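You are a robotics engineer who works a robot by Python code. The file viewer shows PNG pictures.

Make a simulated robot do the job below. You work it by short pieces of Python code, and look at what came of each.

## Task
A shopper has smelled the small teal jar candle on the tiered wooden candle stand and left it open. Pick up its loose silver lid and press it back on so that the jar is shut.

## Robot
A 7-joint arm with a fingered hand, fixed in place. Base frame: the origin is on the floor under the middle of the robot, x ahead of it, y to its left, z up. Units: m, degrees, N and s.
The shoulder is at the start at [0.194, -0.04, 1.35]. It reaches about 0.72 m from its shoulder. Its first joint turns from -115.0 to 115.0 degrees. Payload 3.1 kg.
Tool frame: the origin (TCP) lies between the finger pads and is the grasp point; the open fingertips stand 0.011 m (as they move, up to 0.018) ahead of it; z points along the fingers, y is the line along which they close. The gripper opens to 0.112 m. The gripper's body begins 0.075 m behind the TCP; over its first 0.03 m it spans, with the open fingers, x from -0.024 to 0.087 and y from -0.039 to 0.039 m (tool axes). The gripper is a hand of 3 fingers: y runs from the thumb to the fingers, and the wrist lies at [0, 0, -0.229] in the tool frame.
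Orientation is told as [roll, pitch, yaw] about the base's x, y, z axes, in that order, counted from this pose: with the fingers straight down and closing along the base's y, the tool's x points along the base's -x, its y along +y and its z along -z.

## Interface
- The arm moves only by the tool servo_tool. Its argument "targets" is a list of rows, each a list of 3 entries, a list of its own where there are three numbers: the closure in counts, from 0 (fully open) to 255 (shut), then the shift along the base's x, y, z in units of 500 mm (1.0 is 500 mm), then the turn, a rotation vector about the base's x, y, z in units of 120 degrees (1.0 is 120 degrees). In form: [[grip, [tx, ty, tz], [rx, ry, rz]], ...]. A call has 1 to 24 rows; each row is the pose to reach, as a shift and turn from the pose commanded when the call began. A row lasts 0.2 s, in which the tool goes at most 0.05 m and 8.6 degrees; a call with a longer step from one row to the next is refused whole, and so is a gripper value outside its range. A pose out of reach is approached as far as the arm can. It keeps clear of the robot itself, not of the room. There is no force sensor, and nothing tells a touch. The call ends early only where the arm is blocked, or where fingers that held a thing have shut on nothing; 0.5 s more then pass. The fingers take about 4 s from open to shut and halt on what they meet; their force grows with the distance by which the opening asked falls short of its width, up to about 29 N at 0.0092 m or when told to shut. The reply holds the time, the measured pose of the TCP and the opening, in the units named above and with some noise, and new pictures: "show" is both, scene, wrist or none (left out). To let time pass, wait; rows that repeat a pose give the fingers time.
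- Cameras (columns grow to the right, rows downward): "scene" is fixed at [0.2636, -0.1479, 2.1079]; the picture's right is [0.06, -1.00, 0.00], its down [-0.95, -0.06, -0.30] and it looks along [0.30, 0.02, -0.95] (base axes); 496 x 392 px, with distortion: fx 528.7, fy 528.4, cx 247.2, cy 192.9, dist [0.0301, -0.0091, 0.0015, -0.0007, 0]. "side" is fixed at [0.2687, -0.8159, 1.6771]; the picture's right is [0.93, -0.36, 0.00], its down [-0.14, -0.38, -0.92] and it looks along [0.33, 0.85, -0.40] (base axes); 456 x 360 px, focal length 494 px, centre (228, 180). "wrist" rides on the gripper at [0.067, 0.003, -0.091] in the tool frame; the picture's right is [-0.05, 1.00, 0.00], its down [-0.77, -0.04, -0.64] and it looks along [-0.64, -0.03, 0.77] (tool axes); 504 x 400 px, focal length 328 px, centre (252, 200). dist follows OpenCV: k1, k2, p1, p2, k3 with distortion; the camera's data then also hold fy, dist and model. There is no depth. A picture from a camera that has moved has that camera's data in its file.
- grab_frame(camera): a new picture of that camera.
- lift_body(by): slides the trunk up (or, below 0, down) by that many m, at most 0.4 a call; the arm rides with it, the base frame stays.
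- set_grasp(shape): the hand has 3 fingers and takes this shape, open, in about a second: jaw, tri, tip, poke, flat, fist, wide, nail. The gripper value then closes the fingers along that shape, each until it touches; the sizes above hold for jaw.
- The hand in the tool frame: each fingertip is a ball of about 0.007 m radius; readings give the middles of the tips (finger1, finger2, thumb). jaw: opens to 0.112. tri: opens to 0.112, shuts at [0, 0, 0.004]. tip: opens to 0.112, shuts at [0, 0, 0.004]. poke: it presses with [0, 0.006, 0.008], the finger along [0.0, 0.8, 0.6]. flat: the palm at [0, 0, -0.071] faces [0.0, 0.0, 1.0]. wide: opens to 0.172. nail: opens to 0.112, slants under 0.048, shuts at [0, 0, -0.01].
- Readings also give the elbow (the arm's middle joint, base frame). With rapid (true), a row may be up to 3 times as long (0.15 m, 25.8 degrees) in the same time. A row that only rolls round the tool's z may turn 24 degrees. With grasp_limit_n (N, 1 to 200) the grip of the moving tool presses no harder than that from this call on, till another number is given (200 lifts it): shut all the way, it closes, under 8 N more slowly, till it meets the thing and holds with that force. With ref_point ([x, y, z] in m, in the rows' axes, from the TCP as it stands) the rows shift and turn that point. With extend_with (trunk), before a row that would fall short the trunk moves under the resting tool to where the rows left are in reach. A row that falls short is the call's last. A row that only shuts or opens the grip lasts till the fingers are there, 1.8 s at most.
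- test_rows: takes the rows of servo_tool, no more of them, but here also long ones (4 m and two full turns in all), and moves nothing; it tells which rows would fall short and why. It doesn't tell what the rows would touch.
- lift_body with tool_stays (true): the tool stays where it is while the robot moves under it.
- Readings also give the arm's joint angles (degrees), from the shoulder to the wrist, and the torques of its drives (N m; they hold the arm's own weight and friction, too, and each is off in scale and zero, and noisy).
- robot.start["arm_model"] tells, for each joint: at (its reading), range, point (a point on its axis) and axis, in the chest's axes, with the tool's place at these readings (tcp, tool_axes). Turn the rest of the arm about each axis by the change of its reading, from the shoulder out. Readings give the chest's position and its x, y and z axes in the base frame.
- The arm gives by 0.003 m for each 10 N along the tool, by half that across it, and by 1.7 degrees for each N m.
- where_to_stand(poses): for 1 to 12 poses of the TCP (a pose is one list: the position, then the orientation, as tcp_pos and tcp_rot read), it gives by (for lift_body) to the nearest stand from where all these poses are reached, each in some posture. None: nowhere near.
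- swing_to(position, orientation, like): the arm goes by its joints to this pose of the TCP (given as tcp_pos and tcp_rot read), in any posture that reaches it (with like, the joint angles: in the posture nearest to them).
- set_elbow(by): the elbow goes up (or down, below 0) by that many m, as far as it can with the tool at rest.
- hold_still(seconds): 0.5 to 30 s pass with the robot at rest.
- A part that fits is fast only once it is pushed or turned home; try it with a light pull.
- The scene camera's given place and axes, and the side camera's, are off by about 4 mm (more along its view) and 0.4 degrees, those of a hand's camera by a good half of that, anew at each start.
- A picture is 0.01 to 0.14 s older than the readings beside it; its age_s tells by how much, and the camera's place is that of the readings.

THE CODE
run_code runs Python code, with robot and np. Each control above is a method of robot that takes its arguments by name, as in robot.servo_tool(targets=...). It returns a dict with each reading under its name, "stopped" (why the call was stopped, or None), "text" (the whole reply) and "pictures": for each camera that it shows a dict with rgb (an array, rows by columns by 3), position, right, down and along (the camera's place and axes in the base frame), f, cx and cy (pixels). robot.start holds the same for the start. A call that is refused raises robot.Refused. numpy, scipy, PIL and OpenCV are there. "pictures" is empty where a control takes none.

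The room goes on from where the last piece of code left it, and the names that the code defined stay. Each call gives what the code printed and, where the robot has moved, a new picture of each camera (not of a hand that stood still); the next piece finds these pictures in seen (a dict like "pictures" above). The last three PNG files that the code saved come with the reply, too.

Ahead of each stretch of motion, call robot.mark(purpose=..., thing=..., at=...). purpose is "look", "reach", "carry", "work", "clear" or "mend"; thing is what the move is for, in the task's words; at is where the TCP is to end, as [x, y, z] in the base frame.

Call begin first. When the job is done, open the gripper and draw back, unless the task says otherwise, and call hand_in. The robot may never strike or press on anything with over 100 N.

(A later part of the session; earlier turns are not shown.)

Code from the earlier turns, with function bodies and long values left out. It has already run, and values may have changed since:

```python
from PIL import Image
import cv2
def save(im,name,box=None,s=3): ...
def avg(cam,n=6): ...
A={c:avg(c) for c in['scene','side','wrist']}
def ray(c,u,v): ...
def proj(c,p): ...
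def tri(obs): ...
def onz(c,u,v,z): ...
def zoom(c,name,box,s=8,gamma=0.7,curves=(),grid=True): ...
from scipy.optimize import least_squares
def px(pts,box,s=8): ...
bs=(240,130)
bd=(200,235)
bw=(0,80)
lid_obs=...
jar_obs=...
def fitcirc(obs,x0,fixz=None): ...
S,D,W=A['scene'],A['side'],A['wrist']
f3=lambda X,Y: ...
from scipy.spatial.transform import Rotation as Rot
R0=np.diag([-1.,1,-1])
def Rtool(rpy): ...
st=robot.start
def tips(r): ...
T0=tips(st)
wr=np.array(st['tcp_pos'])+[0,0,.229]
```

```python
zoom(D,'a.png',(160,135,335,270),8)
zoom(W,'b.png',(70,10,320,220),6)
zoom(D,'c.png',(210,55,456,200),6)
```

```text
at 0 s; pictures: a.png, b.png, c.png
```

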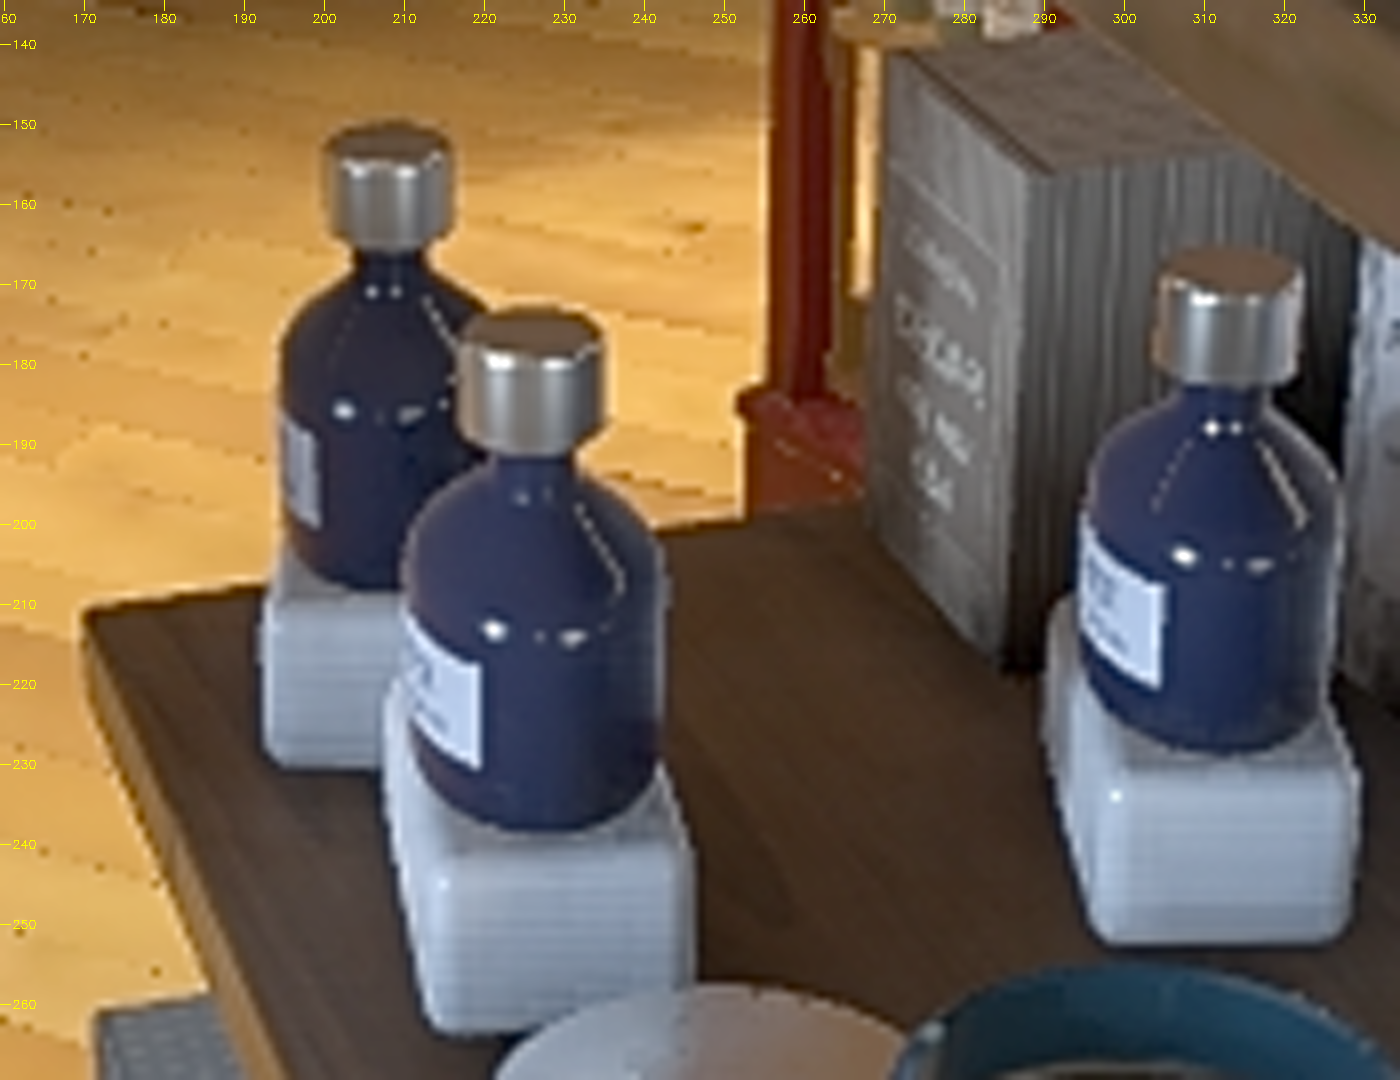

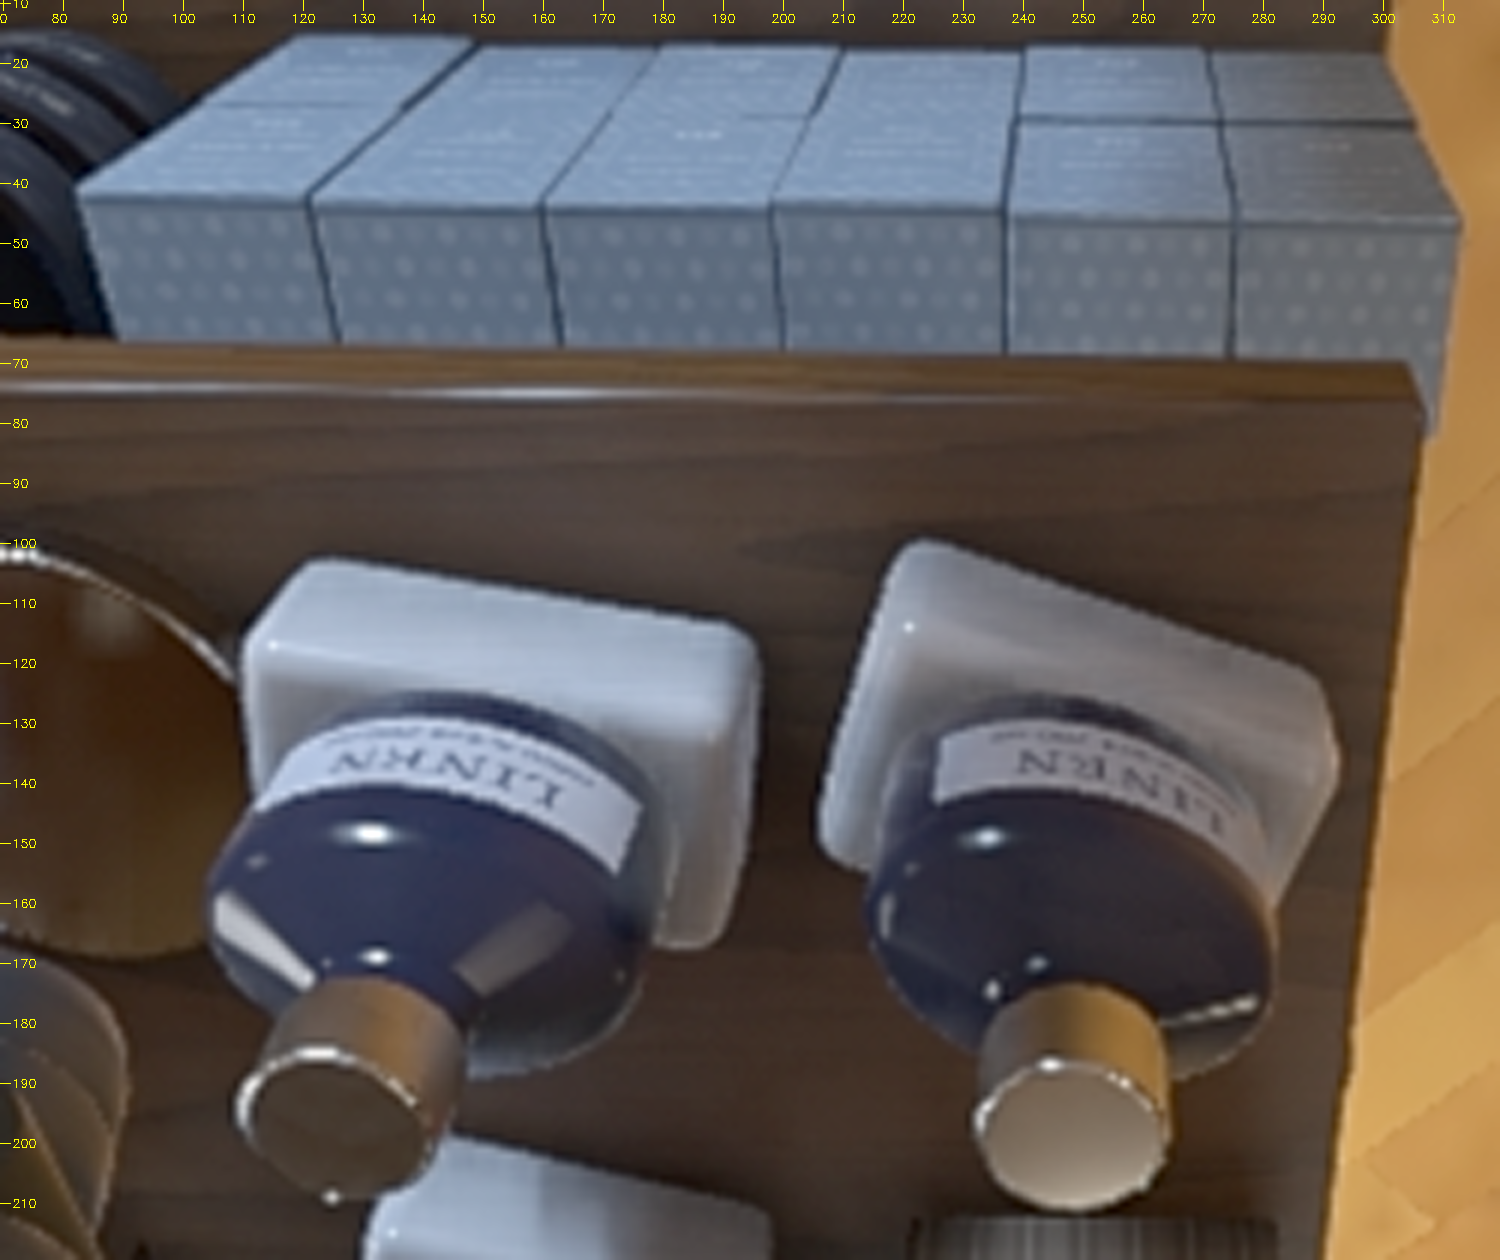

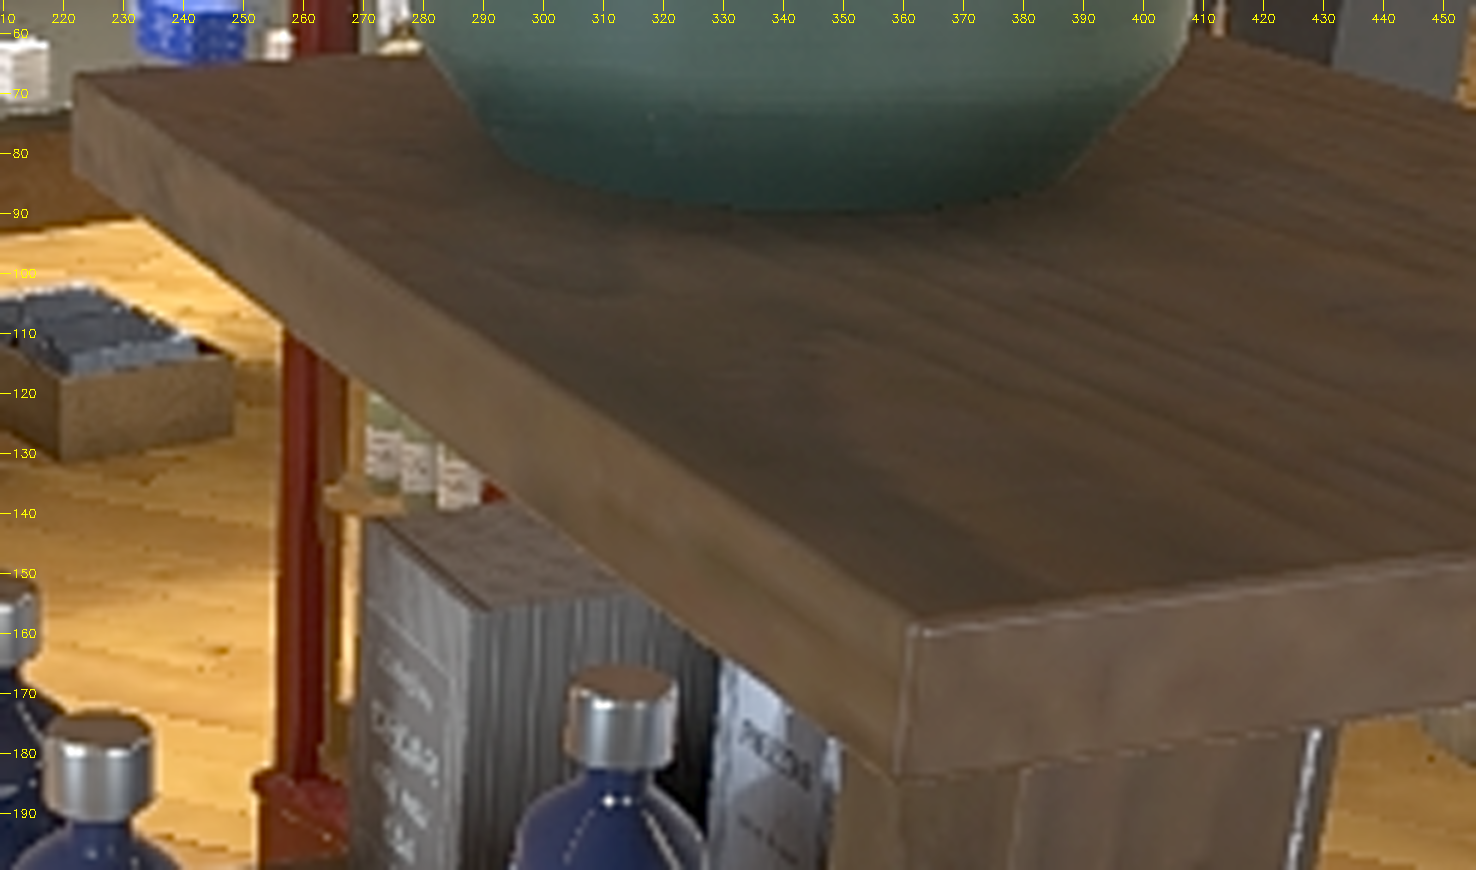

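```python
def adj(c,p):
    # p: shift (cam axes) and small turn (cam axes)
    c=dict(c);M=np.stack([c['right'],c['down'],c['along']],1).astype(float)
    u,_,vt=np.linalg.svd(M);M=u@vt
    c['position']=np.array(c['position'])+M@p[:3]
    M=M@Rot.from_rotvec(p[3:6]).as_matrix()
    c['right'],c['down'],c['along']=M.T
    return c
p1=lambda X,Y,b,s:px([(X,Y)],b,s)[0]
sc=(110,90);da=(160,135);wb=(70,10);dc=(210,55);dh=(55,0)
pts={
'cap1':{'S':p1(278,553,sc,8),'D':p1(389,145,da,8),'W':p1(1072,1134,wb,6)},
'cap2':{'S':p1(881,621,sc,8),'D':p1(532,335,da,8),'W':p1(338,1124,wb,6)},
'cap3':{'D':p1(1230,272,da,8),'W':f3(435,884)},
'shc':{'S':p1(47,1037,sc,8),'D':p1(82,611,da,8),'W':p1(1425,402,wb,6)},
'topc':{'S':p1(247,62,sc,8),'D':p1(74,74,dc,6),'W':f3(648,1172)},
'topb':{'S':p1(280,150,sc,8),'D':p1(74,174,dc,6),'W':f3(635,1054)},
'wick':{'S':p1(958,350,bs,8),'D':p1(828,390,bd,8)},
'box0':{'S':p1(80,1157,sc,8),'D':p1(95,1014,da,8),'W':p1(1462,220,wb,6)},
'box1':{'S':p1(305,1175,sc,8),'W':p1(1235,218,wb,6)},
'box6':{'S':f3(877,764),'W':p1(77,193,wb,6)},
'cedar':{'D':p1(882,55,da,8),'W':f3(868,852)},
'cedar2':{'D':p1(1027,177,da,8),'W':f3(643,848)},
'cedar3':{'D':p1(1003,670,da,8),'W':f3(668,638)},
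}
known=[('D',T0[0],p1(639,708,dh,10)),('D',T0[2],p1(828,843,dh,10)),('S',T0[2],p1(352,1048,sc,8))]
circs={'lid':[('S',lid_obs[0][1]),('D',lid_obs[1][1]),('W',lid_obs[2][1])],'jar':[('S',jar_obs[0][1]),('D',jar_obs[1][1])]}
C0={'S':S,'D':D,'W':W}
names=list(pts)
def unpack(x):
    C={k:adj(C0[k],x[6*i:6*i+6]) for i,k in enumerate('SDW')}
    Pn={n:x[18+3*i:21+3*i] for i,n in enumerate(names)}
    o=18+3*len(names)
    return C,Pn,{'lid':x[o:o+4],'jar':x[o+4:o+8]}
def res(x):
    C,Pn,Ci=unpack(x);r=[]
    for i,k in enumerate('SDW'):
        m=1 if k!='W' else .6
        r+=list(x[6*i:6*i+3]/(np.array([.003,.003,.005])*m))+list(x[6*i+3:6*i+6]/(np.radians(.3)*m))
    for n in names:
        for k,uv in pts[n].items(): r+=list((proj(C[k],Pn[n])[0]-uv)/.5)
    for k,p,uv in known: r+=list((proj(C[k],p)[0]-uv)/.8)
    for n,ob in circs.items():
        p=Ci[n]
        for k,l in ob:
            for u,v in l:
                q=onz(C[k],u,v,p[2]);r.append((np.hypot(*(q[:2]-p[:2]))-p[3])/.001)
    r.append((Pn['cap1'][2]-Pn['cap2'][2])/.0005);r.append((Pn['cap3'][2]-Pn['cap2'][2])/.0005)
    r+=list((Pn['topc'][:2]-Pn['topb'][:2])/.0005)
    return np.array(r)
x0=np.r_[np.zeros(18),np.concatenate([tri([(C0[k],*uv) for k,uv in pts[n].items()])[0] for n in names]),[.548,-.19,1.2,.05,.574,-.318,1.284,.046]]
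sol=least_squares(res,x0,x_scale=.001,loss='soft_l1')
C,Pn,Ci=unpack(sol.x);cal=sol.x[:18].copy()
print(np.round(cal.reshape(3,6)*[1000,1000,1000,57.3,57.3,57.3],2),np.std(res(sol.x)))
for n in names: print(n,Pn[n].round(4),{k:(proj(C[k],Pn[n])[0]-uv).round(1) for k,uv in pts[n].items()})
print([(proj(C[k],p)[0]-uv).round(1) for k,p,uv in known])
print(Ci)
cov=np.linalg.inv(sol.jac.T@sol.jac);print(np.sqrt(np.diag(cov))[-8:])
def ortho(c,z,name,xr=(.44,.70),yr=(-.52,0.0),ppm=2800,gamma=.6):
    ys=np.arange(yr[1],yr[0],-1/ppm);xs=np.arange(xr[1],xr[0],-1/ppm)
    Y,X=np.meshgrid(ys,xs);uv=proj(c,np.stack([X.ravel(),Y.ravel(),np.full(X.size,z)],1)).astype(np.float32)
    im=cv2.remap(c['rgb'],uv[:,0].reshape(X.shape),uv[:,1].reshape(X.shape),cv2.INTER_CUBIC)
    im=np.ascontiguousarray((255*(im/255.)**gamma).astype(np.uint8))
    for y in np.arange(np.ceil(yr[0]*50)/50,yr[1],.02):
        U=int((yr[1]-y)*ppm);cv2.line(im,(U,0),(U,10),(255,255,0));cv2.putText(im,'%.2f'%y,(U-18,22),0,.4,(255,255,0))
    for x in np.arange(np.ceil(xr[0]*50)/50,xr[1],.02):
        V=int((xr[1]-x)*ppm);cv2.line(im,(0,V),(10,V),(255,255,0));cv2.putText(im,'%.2f'%x,(12,V+4),0,.4,(255,255,0))
    Image.fromarray(im).save(name)
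ortho(C['S'],1.189,'a.png');ortho(C['D'],1.189,'b.png');ortho(C['W'],1.189,'c.png')
```

```text
[[-6.19 -2.26 -3.02 -0.35 -0.26  0.11]
 [-0.36  0.14  3.06 -0.17 -0.07 -0.06]
 [ 2.16 -0.9   0.44 -0.08  0.13  0.1 ]] 1.0038175906683173
cap1 [0.5523 0.0408 1.3347] {'S': array([ 0.2, -0.2]), 'D': array([-0.2,  0. ]), 'W': array([ 0.1, -0. ])}
cap2 [ 0.5445 -0.0789  1.3347] {'S': array([0.5, 0.1]), 'D': array([-0.2, -0.2]), 'W': array([0.2, 0.1])}
cap3 [ 0.7043 -0.1015  1.3348] {'D': array([ 0.3, -0.3]), 'W': array([ 0. , -0.5])}
shc [0.4884 0.1145 1.1836] {'S': array([0.2, 0.1]), 'D': array([ 0.1, -0.1]), 'W': array([ 0.1, -0. ])}
topc [0.5732 0.0176 1.501 ] {'S': array([-0.8,  0.3]), 'D': array([-0.1,  1.1]), 'W': array([-4.1,  0.1])}
topb [0.5728 0.0156 1.4757] {'S': array([ 0.3, -1.3]), 'D': array([ 0.1, -1.2]), 'W': array([ 0.8, -0.3])}
wick [ 0.574  -0.3103  1.2597] {'S': array([-0. ,  0.1]), 'D': array([ 0.1, -0. ])}
box0 [0.4927 0.143  1.0371] {'S': array([-0.2, -0.1]), 'D': array([ 0.1, -0. ]), 'W': array([-0.1, -0.2])}
box1 [0.4913 0.0846 1.032 ] {'S': array([0.1, 0.4]), 'W': array([0.1, 0.2])}
box6 [ 0.4707 -0.2166  1.0321] {'S': array([0. , 0.5]), 'W': array([0. , 0.2])}
cedar [0.7063 0.0854 1.3241] {'D': array([ 0.1, -0.2]), 'W': array([-0. , -0.1])}
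cedar2 [ 0.6988 -0.0118  1.3245] {'D': array([-0.2,  0.4]), 'W': array([0. , 0.3])}
cedar3 [ 0.6998 -0.0106  1.1873] {'D': array([-0.3,  0.3]), 'W': array([0. , 0.4])}
[array([ 0.4, -0.1]), array([-0.2,  0.3]), array([-1.5,  0. ])]
{'lid': array([ 0.5479997 , -0.18343615,  1.19904249,  0.05055917]), 'jar': array([ 0.57444436, -0.31081372,  1.27722982,  0.04661535])}
[0.00169974 0.00246438 0.00271298 0.00037986 0.00182566 0.00262841
 0.00235002 0.00039013]
at 0 s; pictures: a.png, b.png, c.png
```

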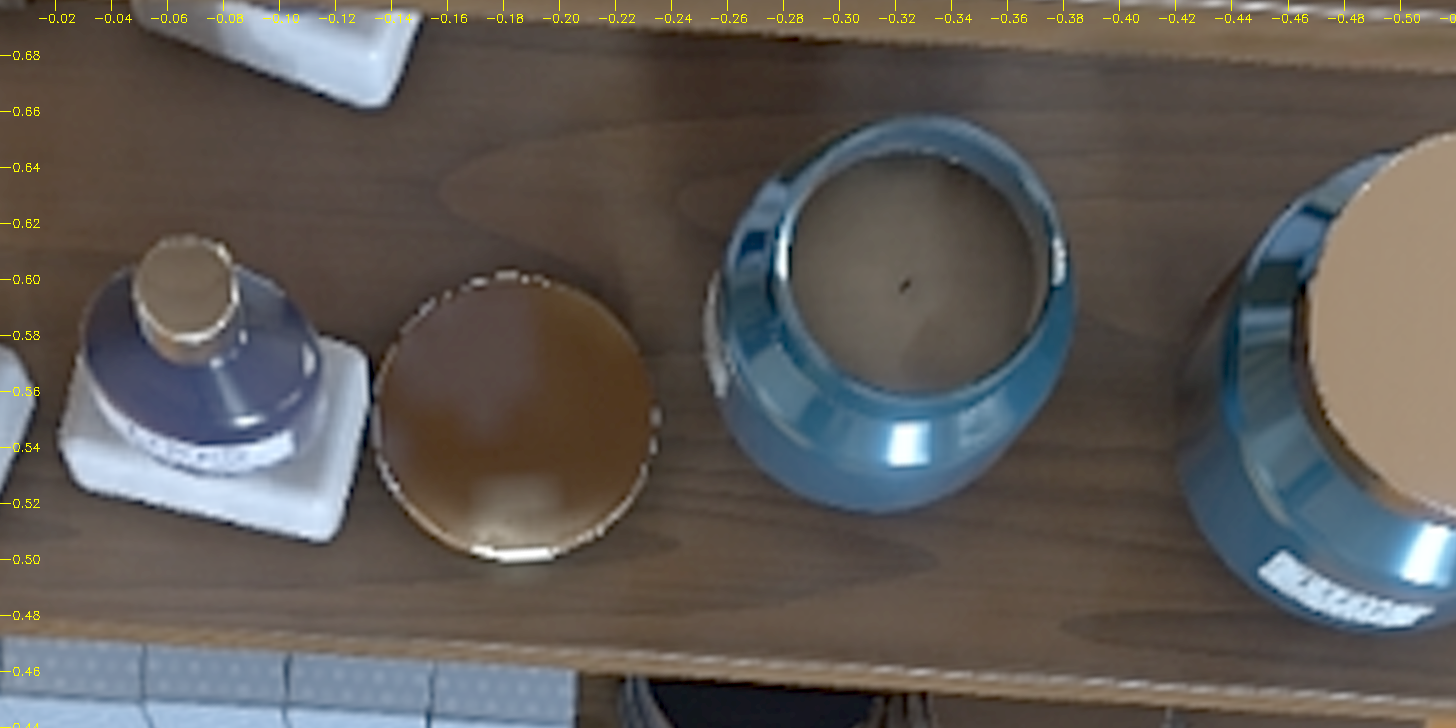

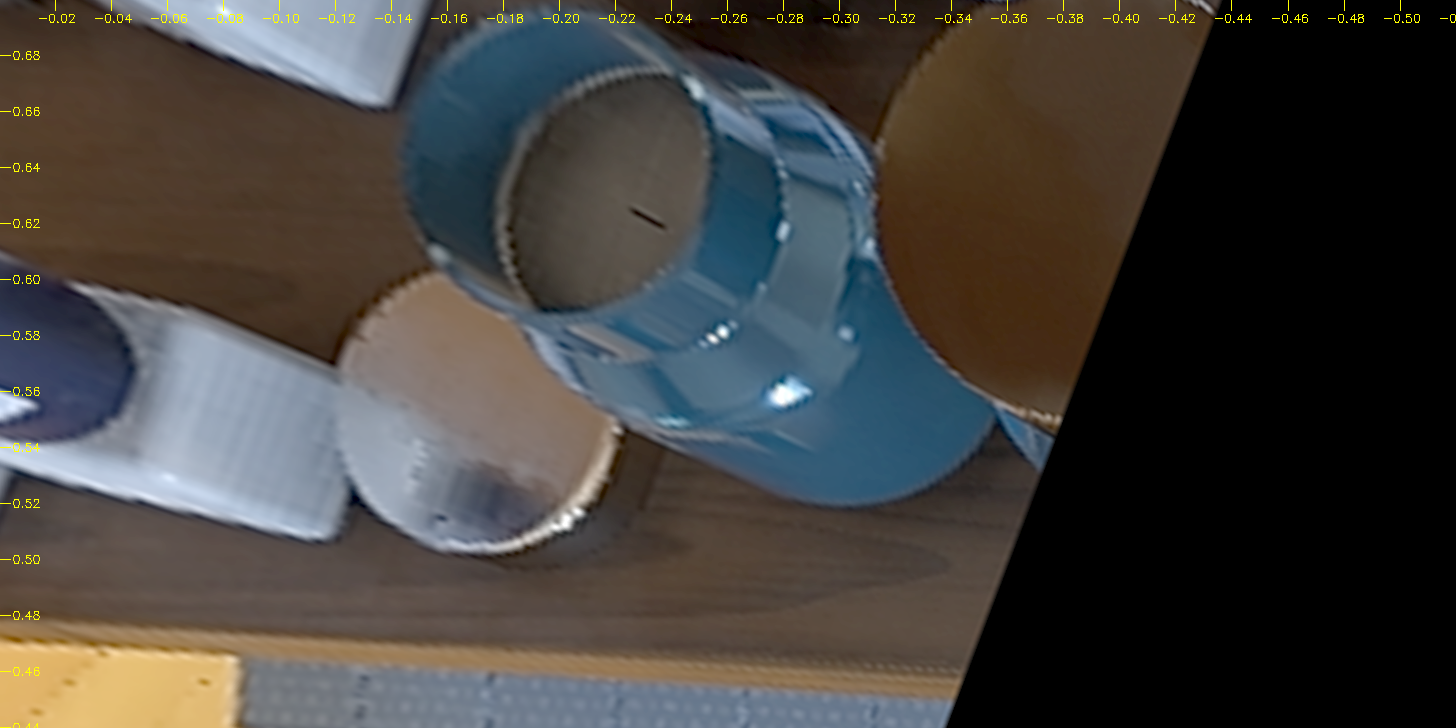

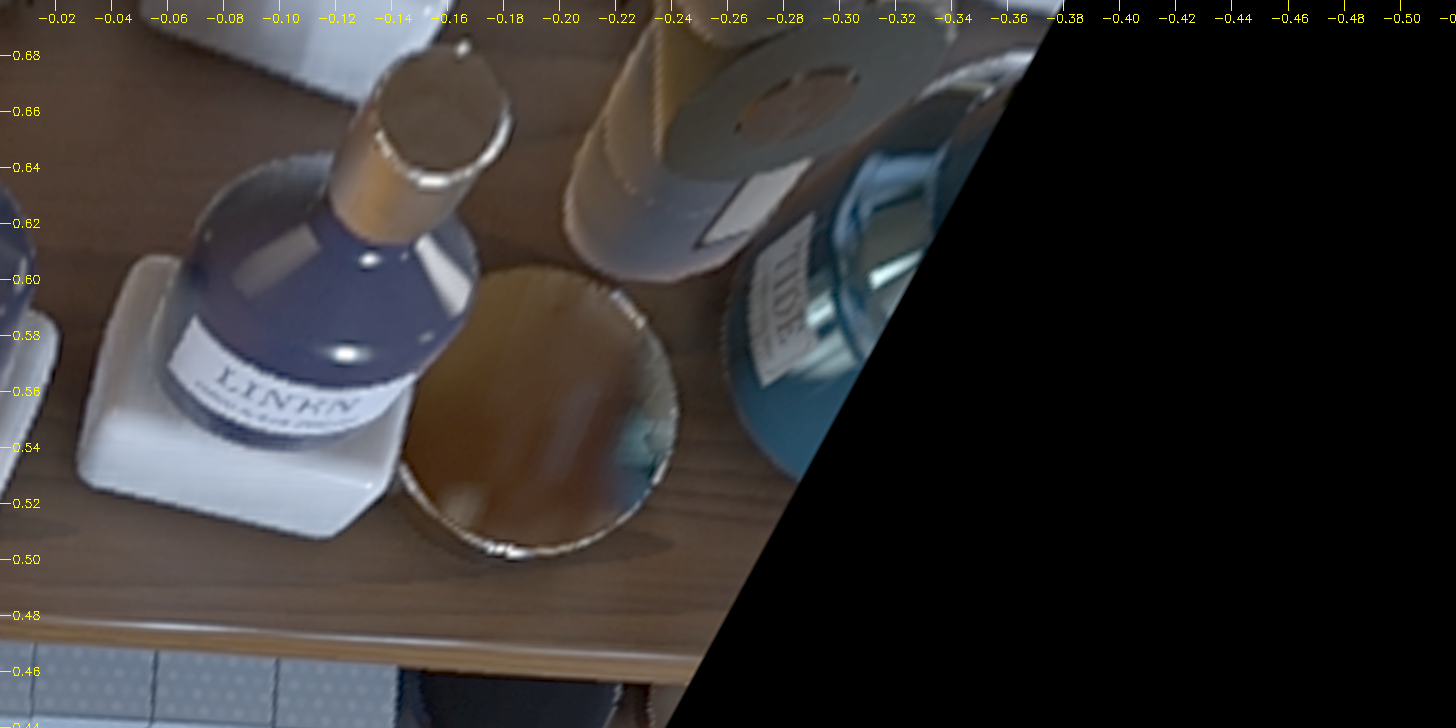

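```python
Sc,Dc,Wc=C['S'],C['D'],C['W']
for X,Y in[(424,297),(800,336),(1100,366),(1487,405)]: print('edge',onz(Sc,*f3(X,Y),1.502).round(4))
print('corner',onz(Dc,*p1(912,630,dc,6),1.502),onz(Dc,*p1(900,783,dc,6),1.476))
# finger geometry in tool frame
Rt=Rtool(st['tcp_rot']);tp=np.array(st['tcp_pos'])
def toolpt(u,v,x):
    o,d=ray(Wc,u,v);o=Rt.T@(o-tp);d=Rt.T@d;return (o+d*(x-o[0])/d[0]).round(4)
print('pip',toolpt(*f3(1397,695),.019),'dip',toolpt(*f3(1358,490),.018),'tip',toolpt(*f3(1305,462),.0099))
print('tpip',toolpt(*f3(112,805),.011),'tdip',toolpt(*f3(138,605),.0095),'tip',toolpt(*f3(190,578),.0007))
print('cam',Rt.T@(Wc['position']-tp))
def circ(c,r,z,n=120): a=np.linspace(0,2*np.pi,n);return np.stack([c[0]+r*np.cos(a),c[1]+r*np.sin(a),np.full(n,z)],1)
L=Ci['lid'];J=Ci['jar']
cur=[(circ(L,.0508,1.199),(255,0,0)),(circ(L,.0508,1.186),(0,255,0)),(circ(J,.0466,1.2772),(255,0,0)),(circ(J,.0466,1.258),(0,255,0)),(circ(J,.059,1.24),(255,255,0)),(circ(J,.055,1.186),(255,0,255))]
zoom(Dc,'a.png',(205,240,355,355),9,.5,cur)
zoom(Wc,'b.png',(30,85,120,175),12,.45,cur[:2])
zoom(Dc,'c.png',(212,250,282,310),16,.45)
```

```text
edge [0.5713 0.0153 1.502 ]
edge [ 0.5622 -0.1453  1.502 ]
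edge [ 0.5555 -0.2714  1.502 ]
edge [ 0.5467 -0.4303  1.502 ]
corner [ 0.54474069 -0.44765047  1.502     ] [ 0.54460965 -0.4493975   1.476     ]
pip [ 0.019   0.0459 -0.0426] dip [ 0.018   0.0555 -0.017 ] tip [0.0099 0.0608 0.0005]
tpip [ 0.011  -0.0455 -0.0421] tdip [ 0.0095 -0.057  -0.0163] tip [ 0.0007 -0.0627 -0.0005]
cam [ 0.06747354  0.00551523 -0.089259  ]
at 0 s; pictures: a.png, b.png, c.png
```

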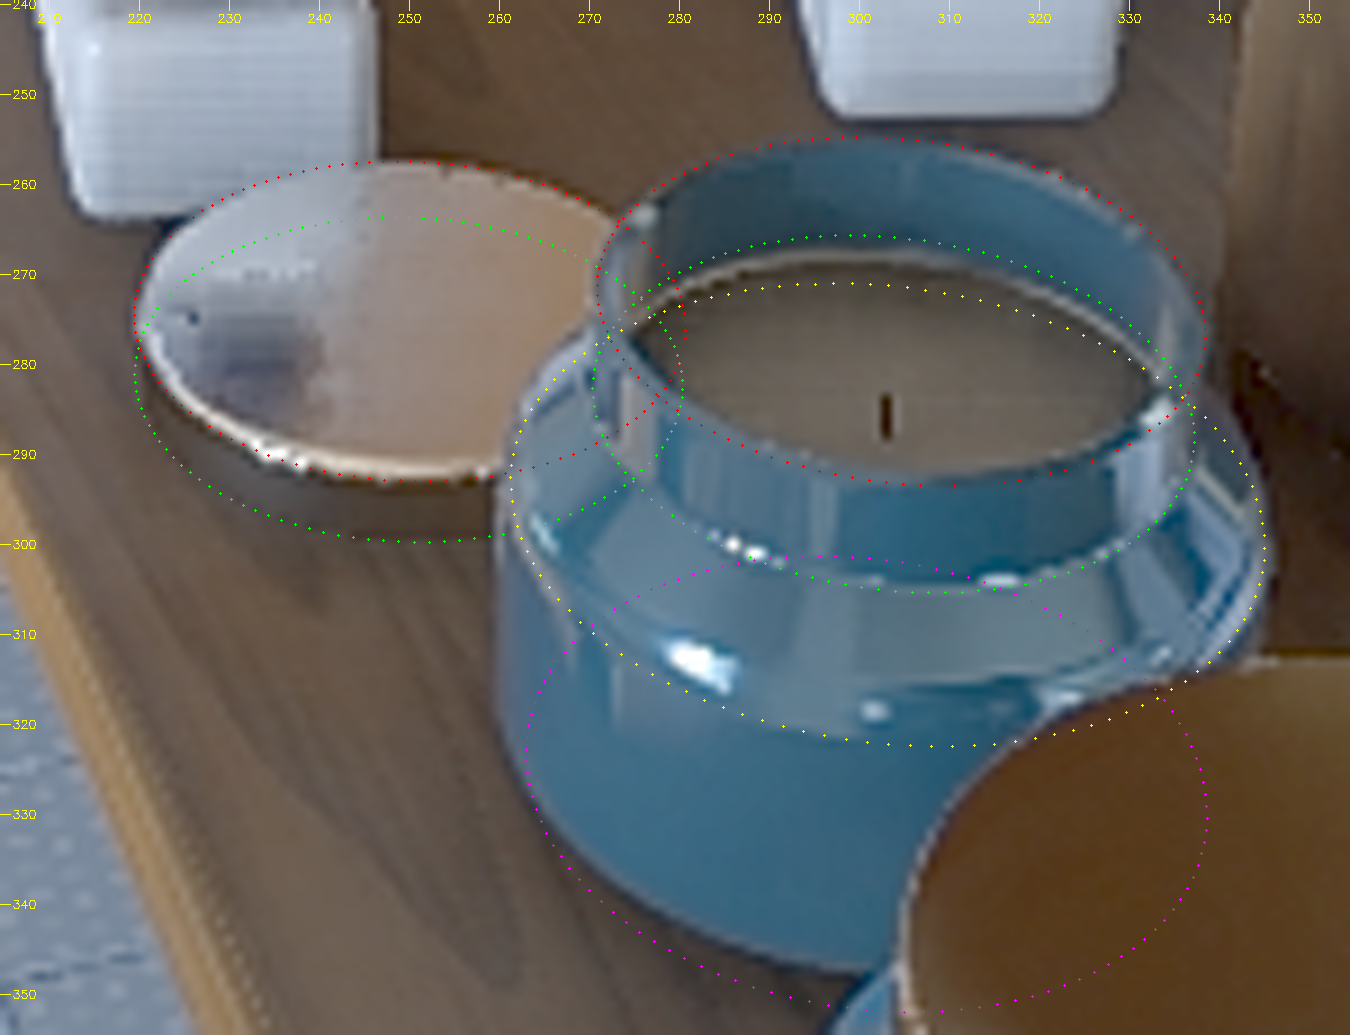

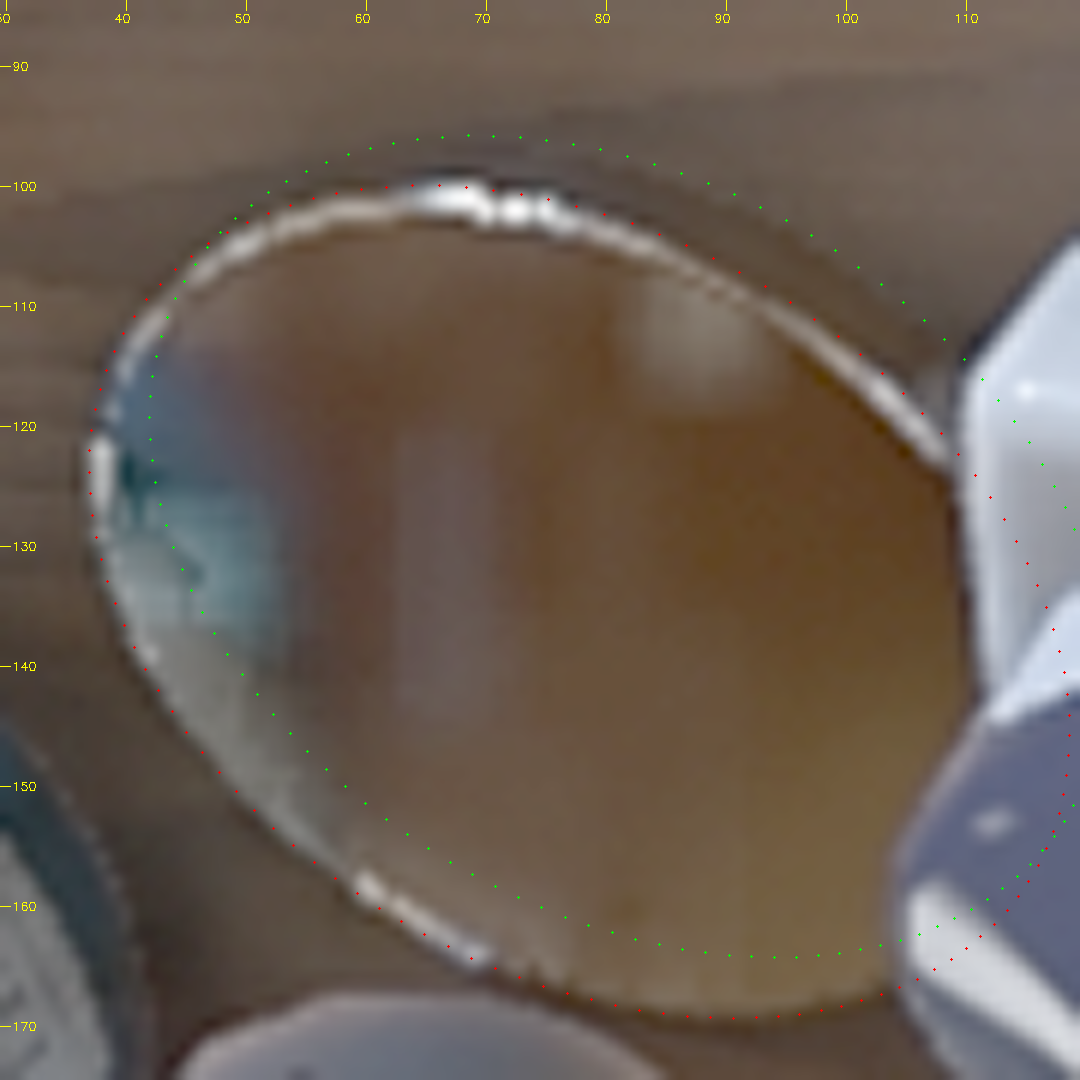

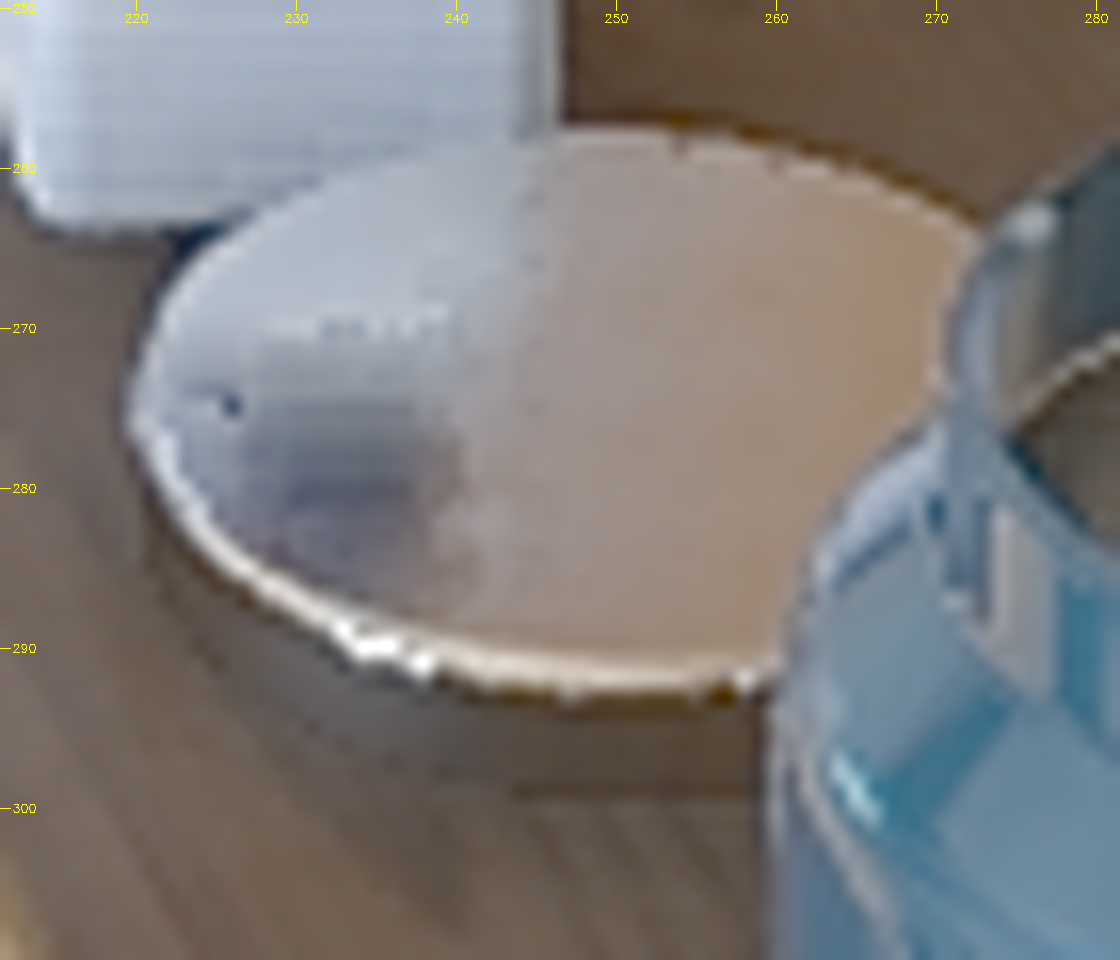

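```python
AM=st['arm_model']
def fk(q,r=st):
    R=np.eye(3);t=np.zeros(3);P_=[];Ax=[]
    for i in range(7):
        p=R@np.array(AM['point'][i])+t;a=R@np.array(AM['axis'][i]);a/=np.linalg.norm(a)
        P_.append(p);Ax.append(a)
        Ri=Rot.from_rotvec(a*np.radians(q[i]-AM['at'][i])).as_matrix()
        R=Ri@R;t=Ri@(t-p)+p
    Cm=np.array(r['chest axes']).T;c=np.array(r['chest position'])
    return Cm@(R@np.array(AM['tcp'])+t)+c,Cm@R@np.array(AM['tool_axes']).T,np.array(P_)@Cm.T+c,np.array(Ax)@Cm.T
def ik(p,R,q1,q0,r=st):
    def f(q):
        a,b,_,_=fk(np.r_[q1,q],r);return np.r_[(a-p)*10,Rot.from_matrix(b@R.T).as_rotvec()]
    s=least_squares(f,np.array(q0[1:],float));return np.r_[q1,s.x],s.cost
def Rg(yaw,tilt): return Rot.from_euler('z',yaw,degrees=True).as_matrix()@Rot.from_euler('y',-tilt,degrees=True).as_matrix()@R0
print(Rg(0,20)[:,2],fk(st['joint angles'])[0])
nrm=np.array([np.cos(np.radians(-3.25)),np.sin(np.radians(-3.25)),0]);e0=np.array([.5555,-.2714,1.5])
def wclear(Pj,Ax,r=.033,h=.04):
    s=abs(Ax[5]@nrm);return (e0-Pj[5])@nrm-(r*np.sqrt(1-s*s)+h*s)
for nm,p,yaw in[('lid',[.547,-.185,1.202],50),('lid',[.547,-.185,1.202],55),('lid',[.547,-.185,1.202],-52),('jar',[.573,-.311,1.285],-3),('jar',[.573,-.311,1.285],-10),('jar',[.573,-.311,1.285],10)]:
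    for q1 in(17,35,50):
        q,c=ik(np.array(p),Rg(yaw,20),q1,st['joint angles']);_,_,Pj,Ax=fk(q)
        print(nm,yaw,q.round(0),round(c,6),Pj[5].round(3),round(wclear(Pj,Ax),4))
def rows_to(poses,grips,p0,Rc):
    out=[]
    for (p,R),g in zip(poses,grips):
        out.append([float(g),[float(v) for v in (np.array(p)-p0)/.5],[float(v) for v in np.degrees(Rot.from_matrix(R@Rc.T).as_rotvec())/120]])
    return out
rw=rows_to([([.47,-.15,1.40],Rg(40,15)),([.53,-.205,1.28],Rg(54,20)),([.547,-.185,1.202],Rg(54,20)),([.53,-.2,1.3],Rg(40,20)),([.573,-.311,1.3],Rg(-3,20))],[0]*5,tp,Rt)
print(robot.test_rows(targets=rw)['text'])
tq=np.array([robot.grab_frame(camera='side').get('joint torques',[0]) for i in range(8)]);print(tq.mean(0),tq.std(0))
_,_,Pj,Ax=fk(st['joint angles'])
def ring(c,a,r,n=80):
    u=np.cross(a,[.1,.2,1.]);u/=np.linalg.norm(u);v=np.cross(a,u);t=np.linspace(0,2*np.pi,n)
    return c+r*(np.outer(np.cos(t),u)+np.outer(np.sin(t),v))
zoom(Sc,'a.png',(0,85,120,210),8,curves=[(ring(Pj[5]-Ax[5]*h,Ax[5],.033),(255,0,0)) for h in(0,.04)])
```

```text
[ 0.34202014  0.         -0.93969262] [0.41400597 0.04655141 1.49706682]
lid 50 [  17.   17.   37.   93.   26.   51. -191.] 0.0 [ 0.497 -0.245  1.417] 0.0085
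lid 50 [  35.   -8.   37.   94.   27.   48. -185.] 0.0 [ 0.497 -0.245  1.417] 0.0093
lid 50 [  50.  -28.   39.   89.   26.   48. -179.] 0.0 [ 0.497 -0.245  1.417] 0.0107
lid 55 [  17.   17.   39.   90.   25.   54. -194.] 0.0 [ 0.502 -0.249  1.417] 0.0029
lid 55 [  35.   -8.   38.   91.   26.   51. -189.] 0.0 [ 0.502 -0.249  1.417] 0.0037
lid 55 [  50.  -28.   40.   87.   25.   51. -183.] 0.0 [ 0.502 -0.249  1.417] 0.0052
lid -52 [ 17.  -2.  28. 110. -26.  28. -32.] 0.0 [ 0.499 -0.123  1.417] 0.027
lid -52 [ 35. -27.  30. 107. -27.  32. -24.] 0.0 [ 0.499 -0.123  1.417] 0.0227
lid -52 [  50.  -47.   34.   99. -206.  -37.  159.] 0.0 [ 0.499 -0.123  1.417] 0.0214
jar -3 [  17.   24.   39.   68.   14.   58. -134.] 0.0 [ 0.495 -0.307  1.5  ] 0.0073
jar -3 [  35.    0.   36.   72.   13.   55. -128.] 0.0 [ 0.495 -0.307  1.5  ] 0.0084
jar -3 [  50.  -20.   38.   69.   11.   55. -122.] 0.0 [ 0.495 -0.307  1.5  ] 0.01
jar -10 [  17.   23.   37.   70.   12.   55. -126.] 0.0 [ 0.496 -0.297  1.5  ] 0.0069
jar -10 [  35.   -1.   35.   75.   10.   53. -119.] 0.0 [ 0.496 -0.297  1.5  ] 0.0083
jar -10 [  50.  -21.   37.   71.    8.   53. -112.] 0.0 [ 0.496 -0.297  1.5  ] 0.0101
jar 10 [  17.   26.   43.   60.   18.   66. -149.] 0.0 [ 0.496 -0.325  1.5  ] 0.0051
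jar 10 [  35.    2.   40.   66.   17.   61. -144.] 0.0 [ 0.496 -0.325  1.5  ] 0.0059
jar 10 [  50.  -18.   41.   64.   15.   61. -138.] 0.0 [ 0.496 -0.325  1.5  ] 0.0073
every row is in reach
fingertips at the last pose, as now bent (base frame): [[0.567, -0.25, 1.292], [0.586, -0.251, 1.299], [0.569, -0.376, 1.297]]
[0.] [0.]
at 0 s; pictures: scene, wrist, side, a.png
```

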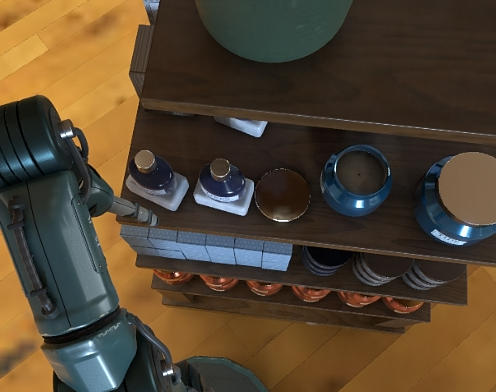

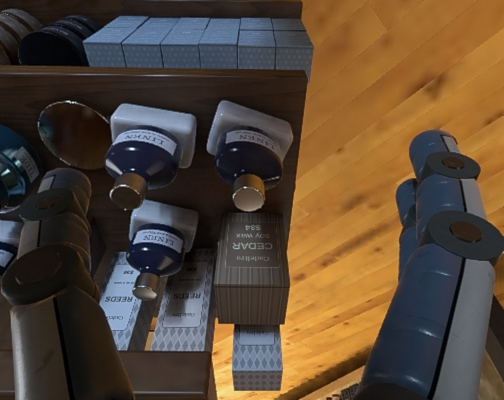

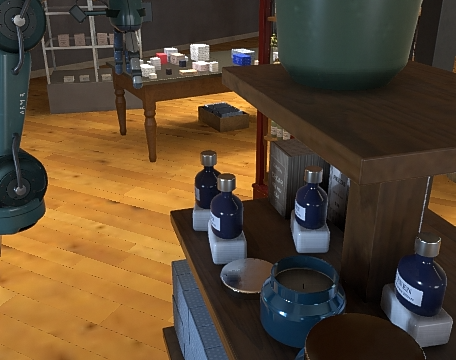

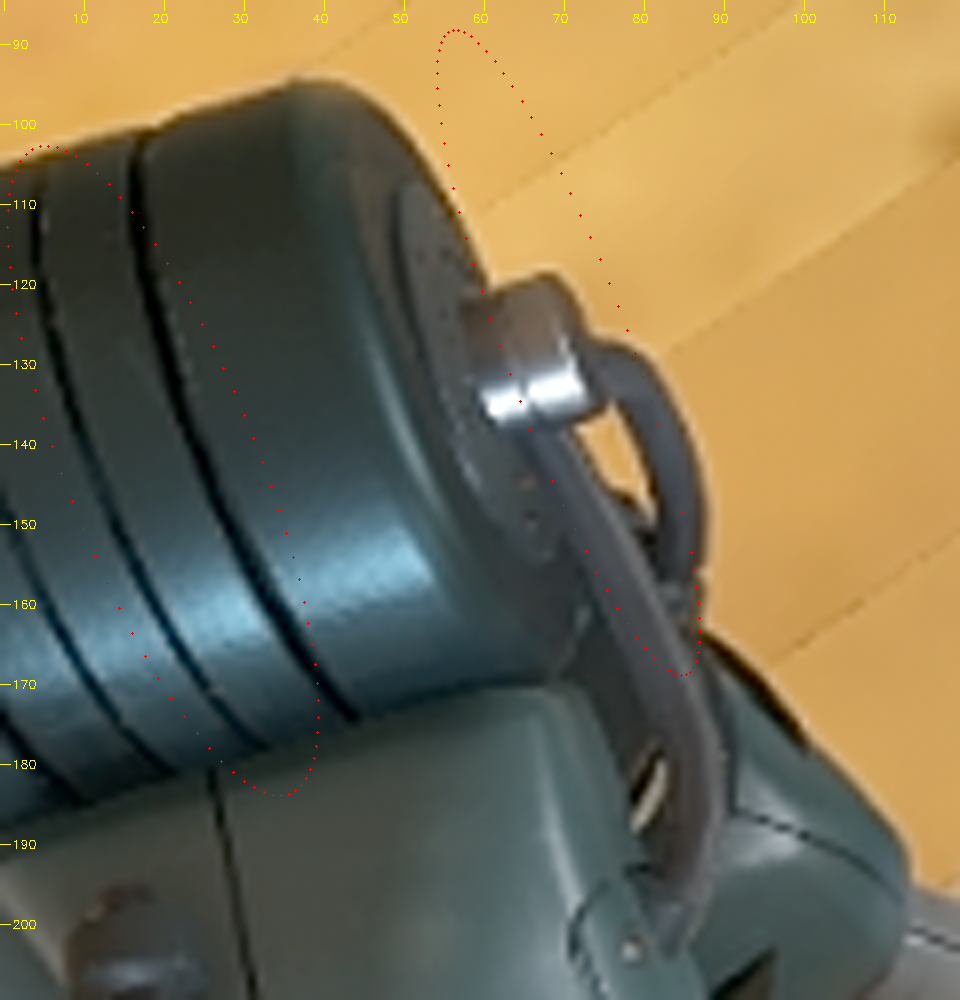

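```python
def seg(a,b,r,n=6): return [(np.array(a)+(np.array(b)-np.array(a))*t,r) for t in np.linspace(0,1,n)]
def handmodel(hw=.02):
    H={}
    for nm,x,s in[('f1',.01,1),('f2',-.01,1),('th',0,-1)]:
        e=.001 if nm=='th' else 0
        H[nm]=seg([x,s*(.0625+e),.0045],[x,s*.0565,-.017],.0078+e)+seg([x,s*.0565,-.017],[x,s*.046,-.042],.0095+e)+seg([x,s*.046,-.042],[x,s*.025,-.085],.0105+e)
    H['palm']=seg([0,-.015,-.095],[0,.015,-.095],.026)+seg([0,-.015,-.12],[0,.015,-.12],.026)+seg([0,0,-.13],[0,0,-.2],.035)
    H['cam']=seg([.072,-hw+.006,-.095],[.072,hw-.006,-.095],.016)
    return H
a_=np.radians(-11.5);Rb=np.array([[np.cos(a_),np.sin(a_)],[-np.sin(a_),np.cos(a_)]])
def dprof(r,z,prof):
    pr=np.array(prof);t=np.linspace(0,1,30)[:,None]
    P_=np.concatenate([pr[i]+(pr[i+1]-pr[i])*t for i in range(len(pr)-1)])
    d=np.min(np.hypot(P_[:,0]-r,P_[:,1]-z))
    return -d if (z<pr[:,1].max() and r<np.interp(z,pr[:,1],pr[:,0])) else d
def obst(p):
    q=Rb@(p[:2]-[.5435,-.079]);d=np.r_[abs(q)-[.0285-.005,.0485-.005],p[2]-1.223]
    o={'block':np.linalg.norm(np.maximum(d,0))-.005}
    r=np.hypot(*q);k=1/np.hypot(q[0]/r/.027,q[1]/r/.038)
    o['bottle']=dprof(r,p[2],[(k,1.228),(k,1.285),(.012,1.31),(.015,1.315),(.015,1.335),(0,1.3351)])
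    o['jar']=dprof(np.hypot(*(p[:2]-J[:2])),p[2],[(.052,1.187),(.061,1.205),(.061,1.238),(.047,1.26),(.047,1.278),(0,1.2781)])
    o['top']=np.hypot(max((e0-p)@nrm,0),max(1.476-p[2],p[2]-1.502,0))
    return o
def clear(p,R,hw=.02):
    out={}
    for nm,l in handmodel(hw).items():
        for c,r in l:
            for k,d in obst(p+R@c).items(): out[nm+'-'+k]=min(out.get(nm+'-'+k,9),d-r)
    return out
for yaw in(46,50,54,58,-50,-56,-62):
  for hw in(.02,.039):
    R=Rg(yaw,19);pg=np.array([L[0],L[1],1.198])-R[:,2]*.005
    m={}
    for s in(0,.02,.04,.06,.09):
        for k,d in clear(pg-R[:,2]*s*.5+[0,0,s*.5],R,hw).items(): m[k]=min(m.get(k,9),d)
    print(yaw,hw,[(k,round(float(d),4)) for k,d in sorted(m.items(),key=lambda a:a[1])[:5]])
for q1 in(50,60,70,80):
    q,c=ik(np.array([.547,-.185,1.202]),Rg(53,19),q1,[0,-28,39,89,26,48,-179]);_,_,Pj,Ax=fk(q);print(q.round(0),c,round(wclear(Pj,Ax),4),Pj[3].round(3))
```

```text
46 0.02 [('f2-block', 0.0037), ('th-jar', 0.0094), ('f1-block', 0.0209), ('f2-bottle', 0.0244), ('palm-top', 0.0284)]
46 0.039 [('f2-block', 0.0037), ('th-jar', 0.0094), ('cam-jar', 0.0162), ('f1-block', 0.0209), ('f2-bottle', 0.0244)]
50 0.02 [('f2-block', 0.0072), ('th-jar', 0.0122), ('palm-top', 0.0243), ('f1-block', 0.0253), ('cam-jar', 0.0255)]
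50 0.039 [('f2-block', 0.0072), ('cam-jar', 0.009), ('th-jar', 0.0122), ('palm-top', 0.0243), ('f1-block', 0.0253)]
54 0.02 [('f2-block', 0.0112), ('th-jar', 0.0152), ('cam-jar', 0.0195), ('palm-top', 0.0199), ('palm-jar', 0.0271)]
54 0.039 [('cam-jar', 0.0016), ('f2-block', 0.0112), ('th-jar', 0.0152), ('palm-top', 0.0199), ('palm-jar', 0.0271)]
58 0.02 [('cam-jar', 0.0132), ('f2-block', 0.0153), ('palm-top', 0.0154), ('th-jar', 0.018), ('palm-jar', 0.026)]
58 0.039 [('cam-jar', -0.0057), ('f2-block', 0.0153), ('palm-top', 0.0154), ('th-jar', 0.018), ('palm-jar', 0.026)]
-50 0.02 [('f1-block', 0.0038), ('palm-bottle', 0.0072), ('cam-bottle', 0.0077), ('f1-bottle', 0.0085), ('f2-block', 0.0232)]
-50 0.039 [('cam-bottle', -0.0085), ('f1-block', 0.0038), ('palm-bottle', 0.0072), ('f1-bottle', 0.0085), ('f2-block', 0.0232)]
-56 0.02 [('cam-bottle', -0.0025), ('palm-bottle', 0.0066), ('f1-block', 0.0088), ('f1-bottle', 0.0102), ('palm-top', 0.0248)]
-56 0.039 [('cam-bottle', -0.0191), ('palm-bottle', 0.0066), ('f1-block', 0.0088), ('f1-bottle', 0.0102), ('palm-top', 0.0248)]
-62 0.02 [('cam-bottle', -0.0129), ('palm-bottle', 0.0066), ('f1-bottle', 0.0123), ('f1-block', 0.013), ('palm-top', 0.0183)]
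-62 0.039 [('cam-bottle', -0.0297), ('palm-bottle', 0.0066), ('f1-bottle', 0.0123), ('f1-block', 0.013), ('palm-top', 0.0183)]
[  50.  -29.   40.   87.   24.   50. -180.] 4.2218302562362124e-27 0.0057 [ 0.315 -0.172  1.529]
[  60.  -42.   43.   81.   23.   52. -175.] 1.2347939582402336e-23 0.0071 [ 0.306 -0.18   1.519]
[  70.  -54.   48.   72.   22.   55. -171.] 1.3698292354947706e-27 0.0087 [ 0.297 -0.186  1.504]
[  80.  -66.   54.   60.   20.   60. -167.] 3.4615293037390105e-17 0.0106 [ 0.288 -0.19   1.482]
at 0 s; pictures: none, as the robot has not moved
```

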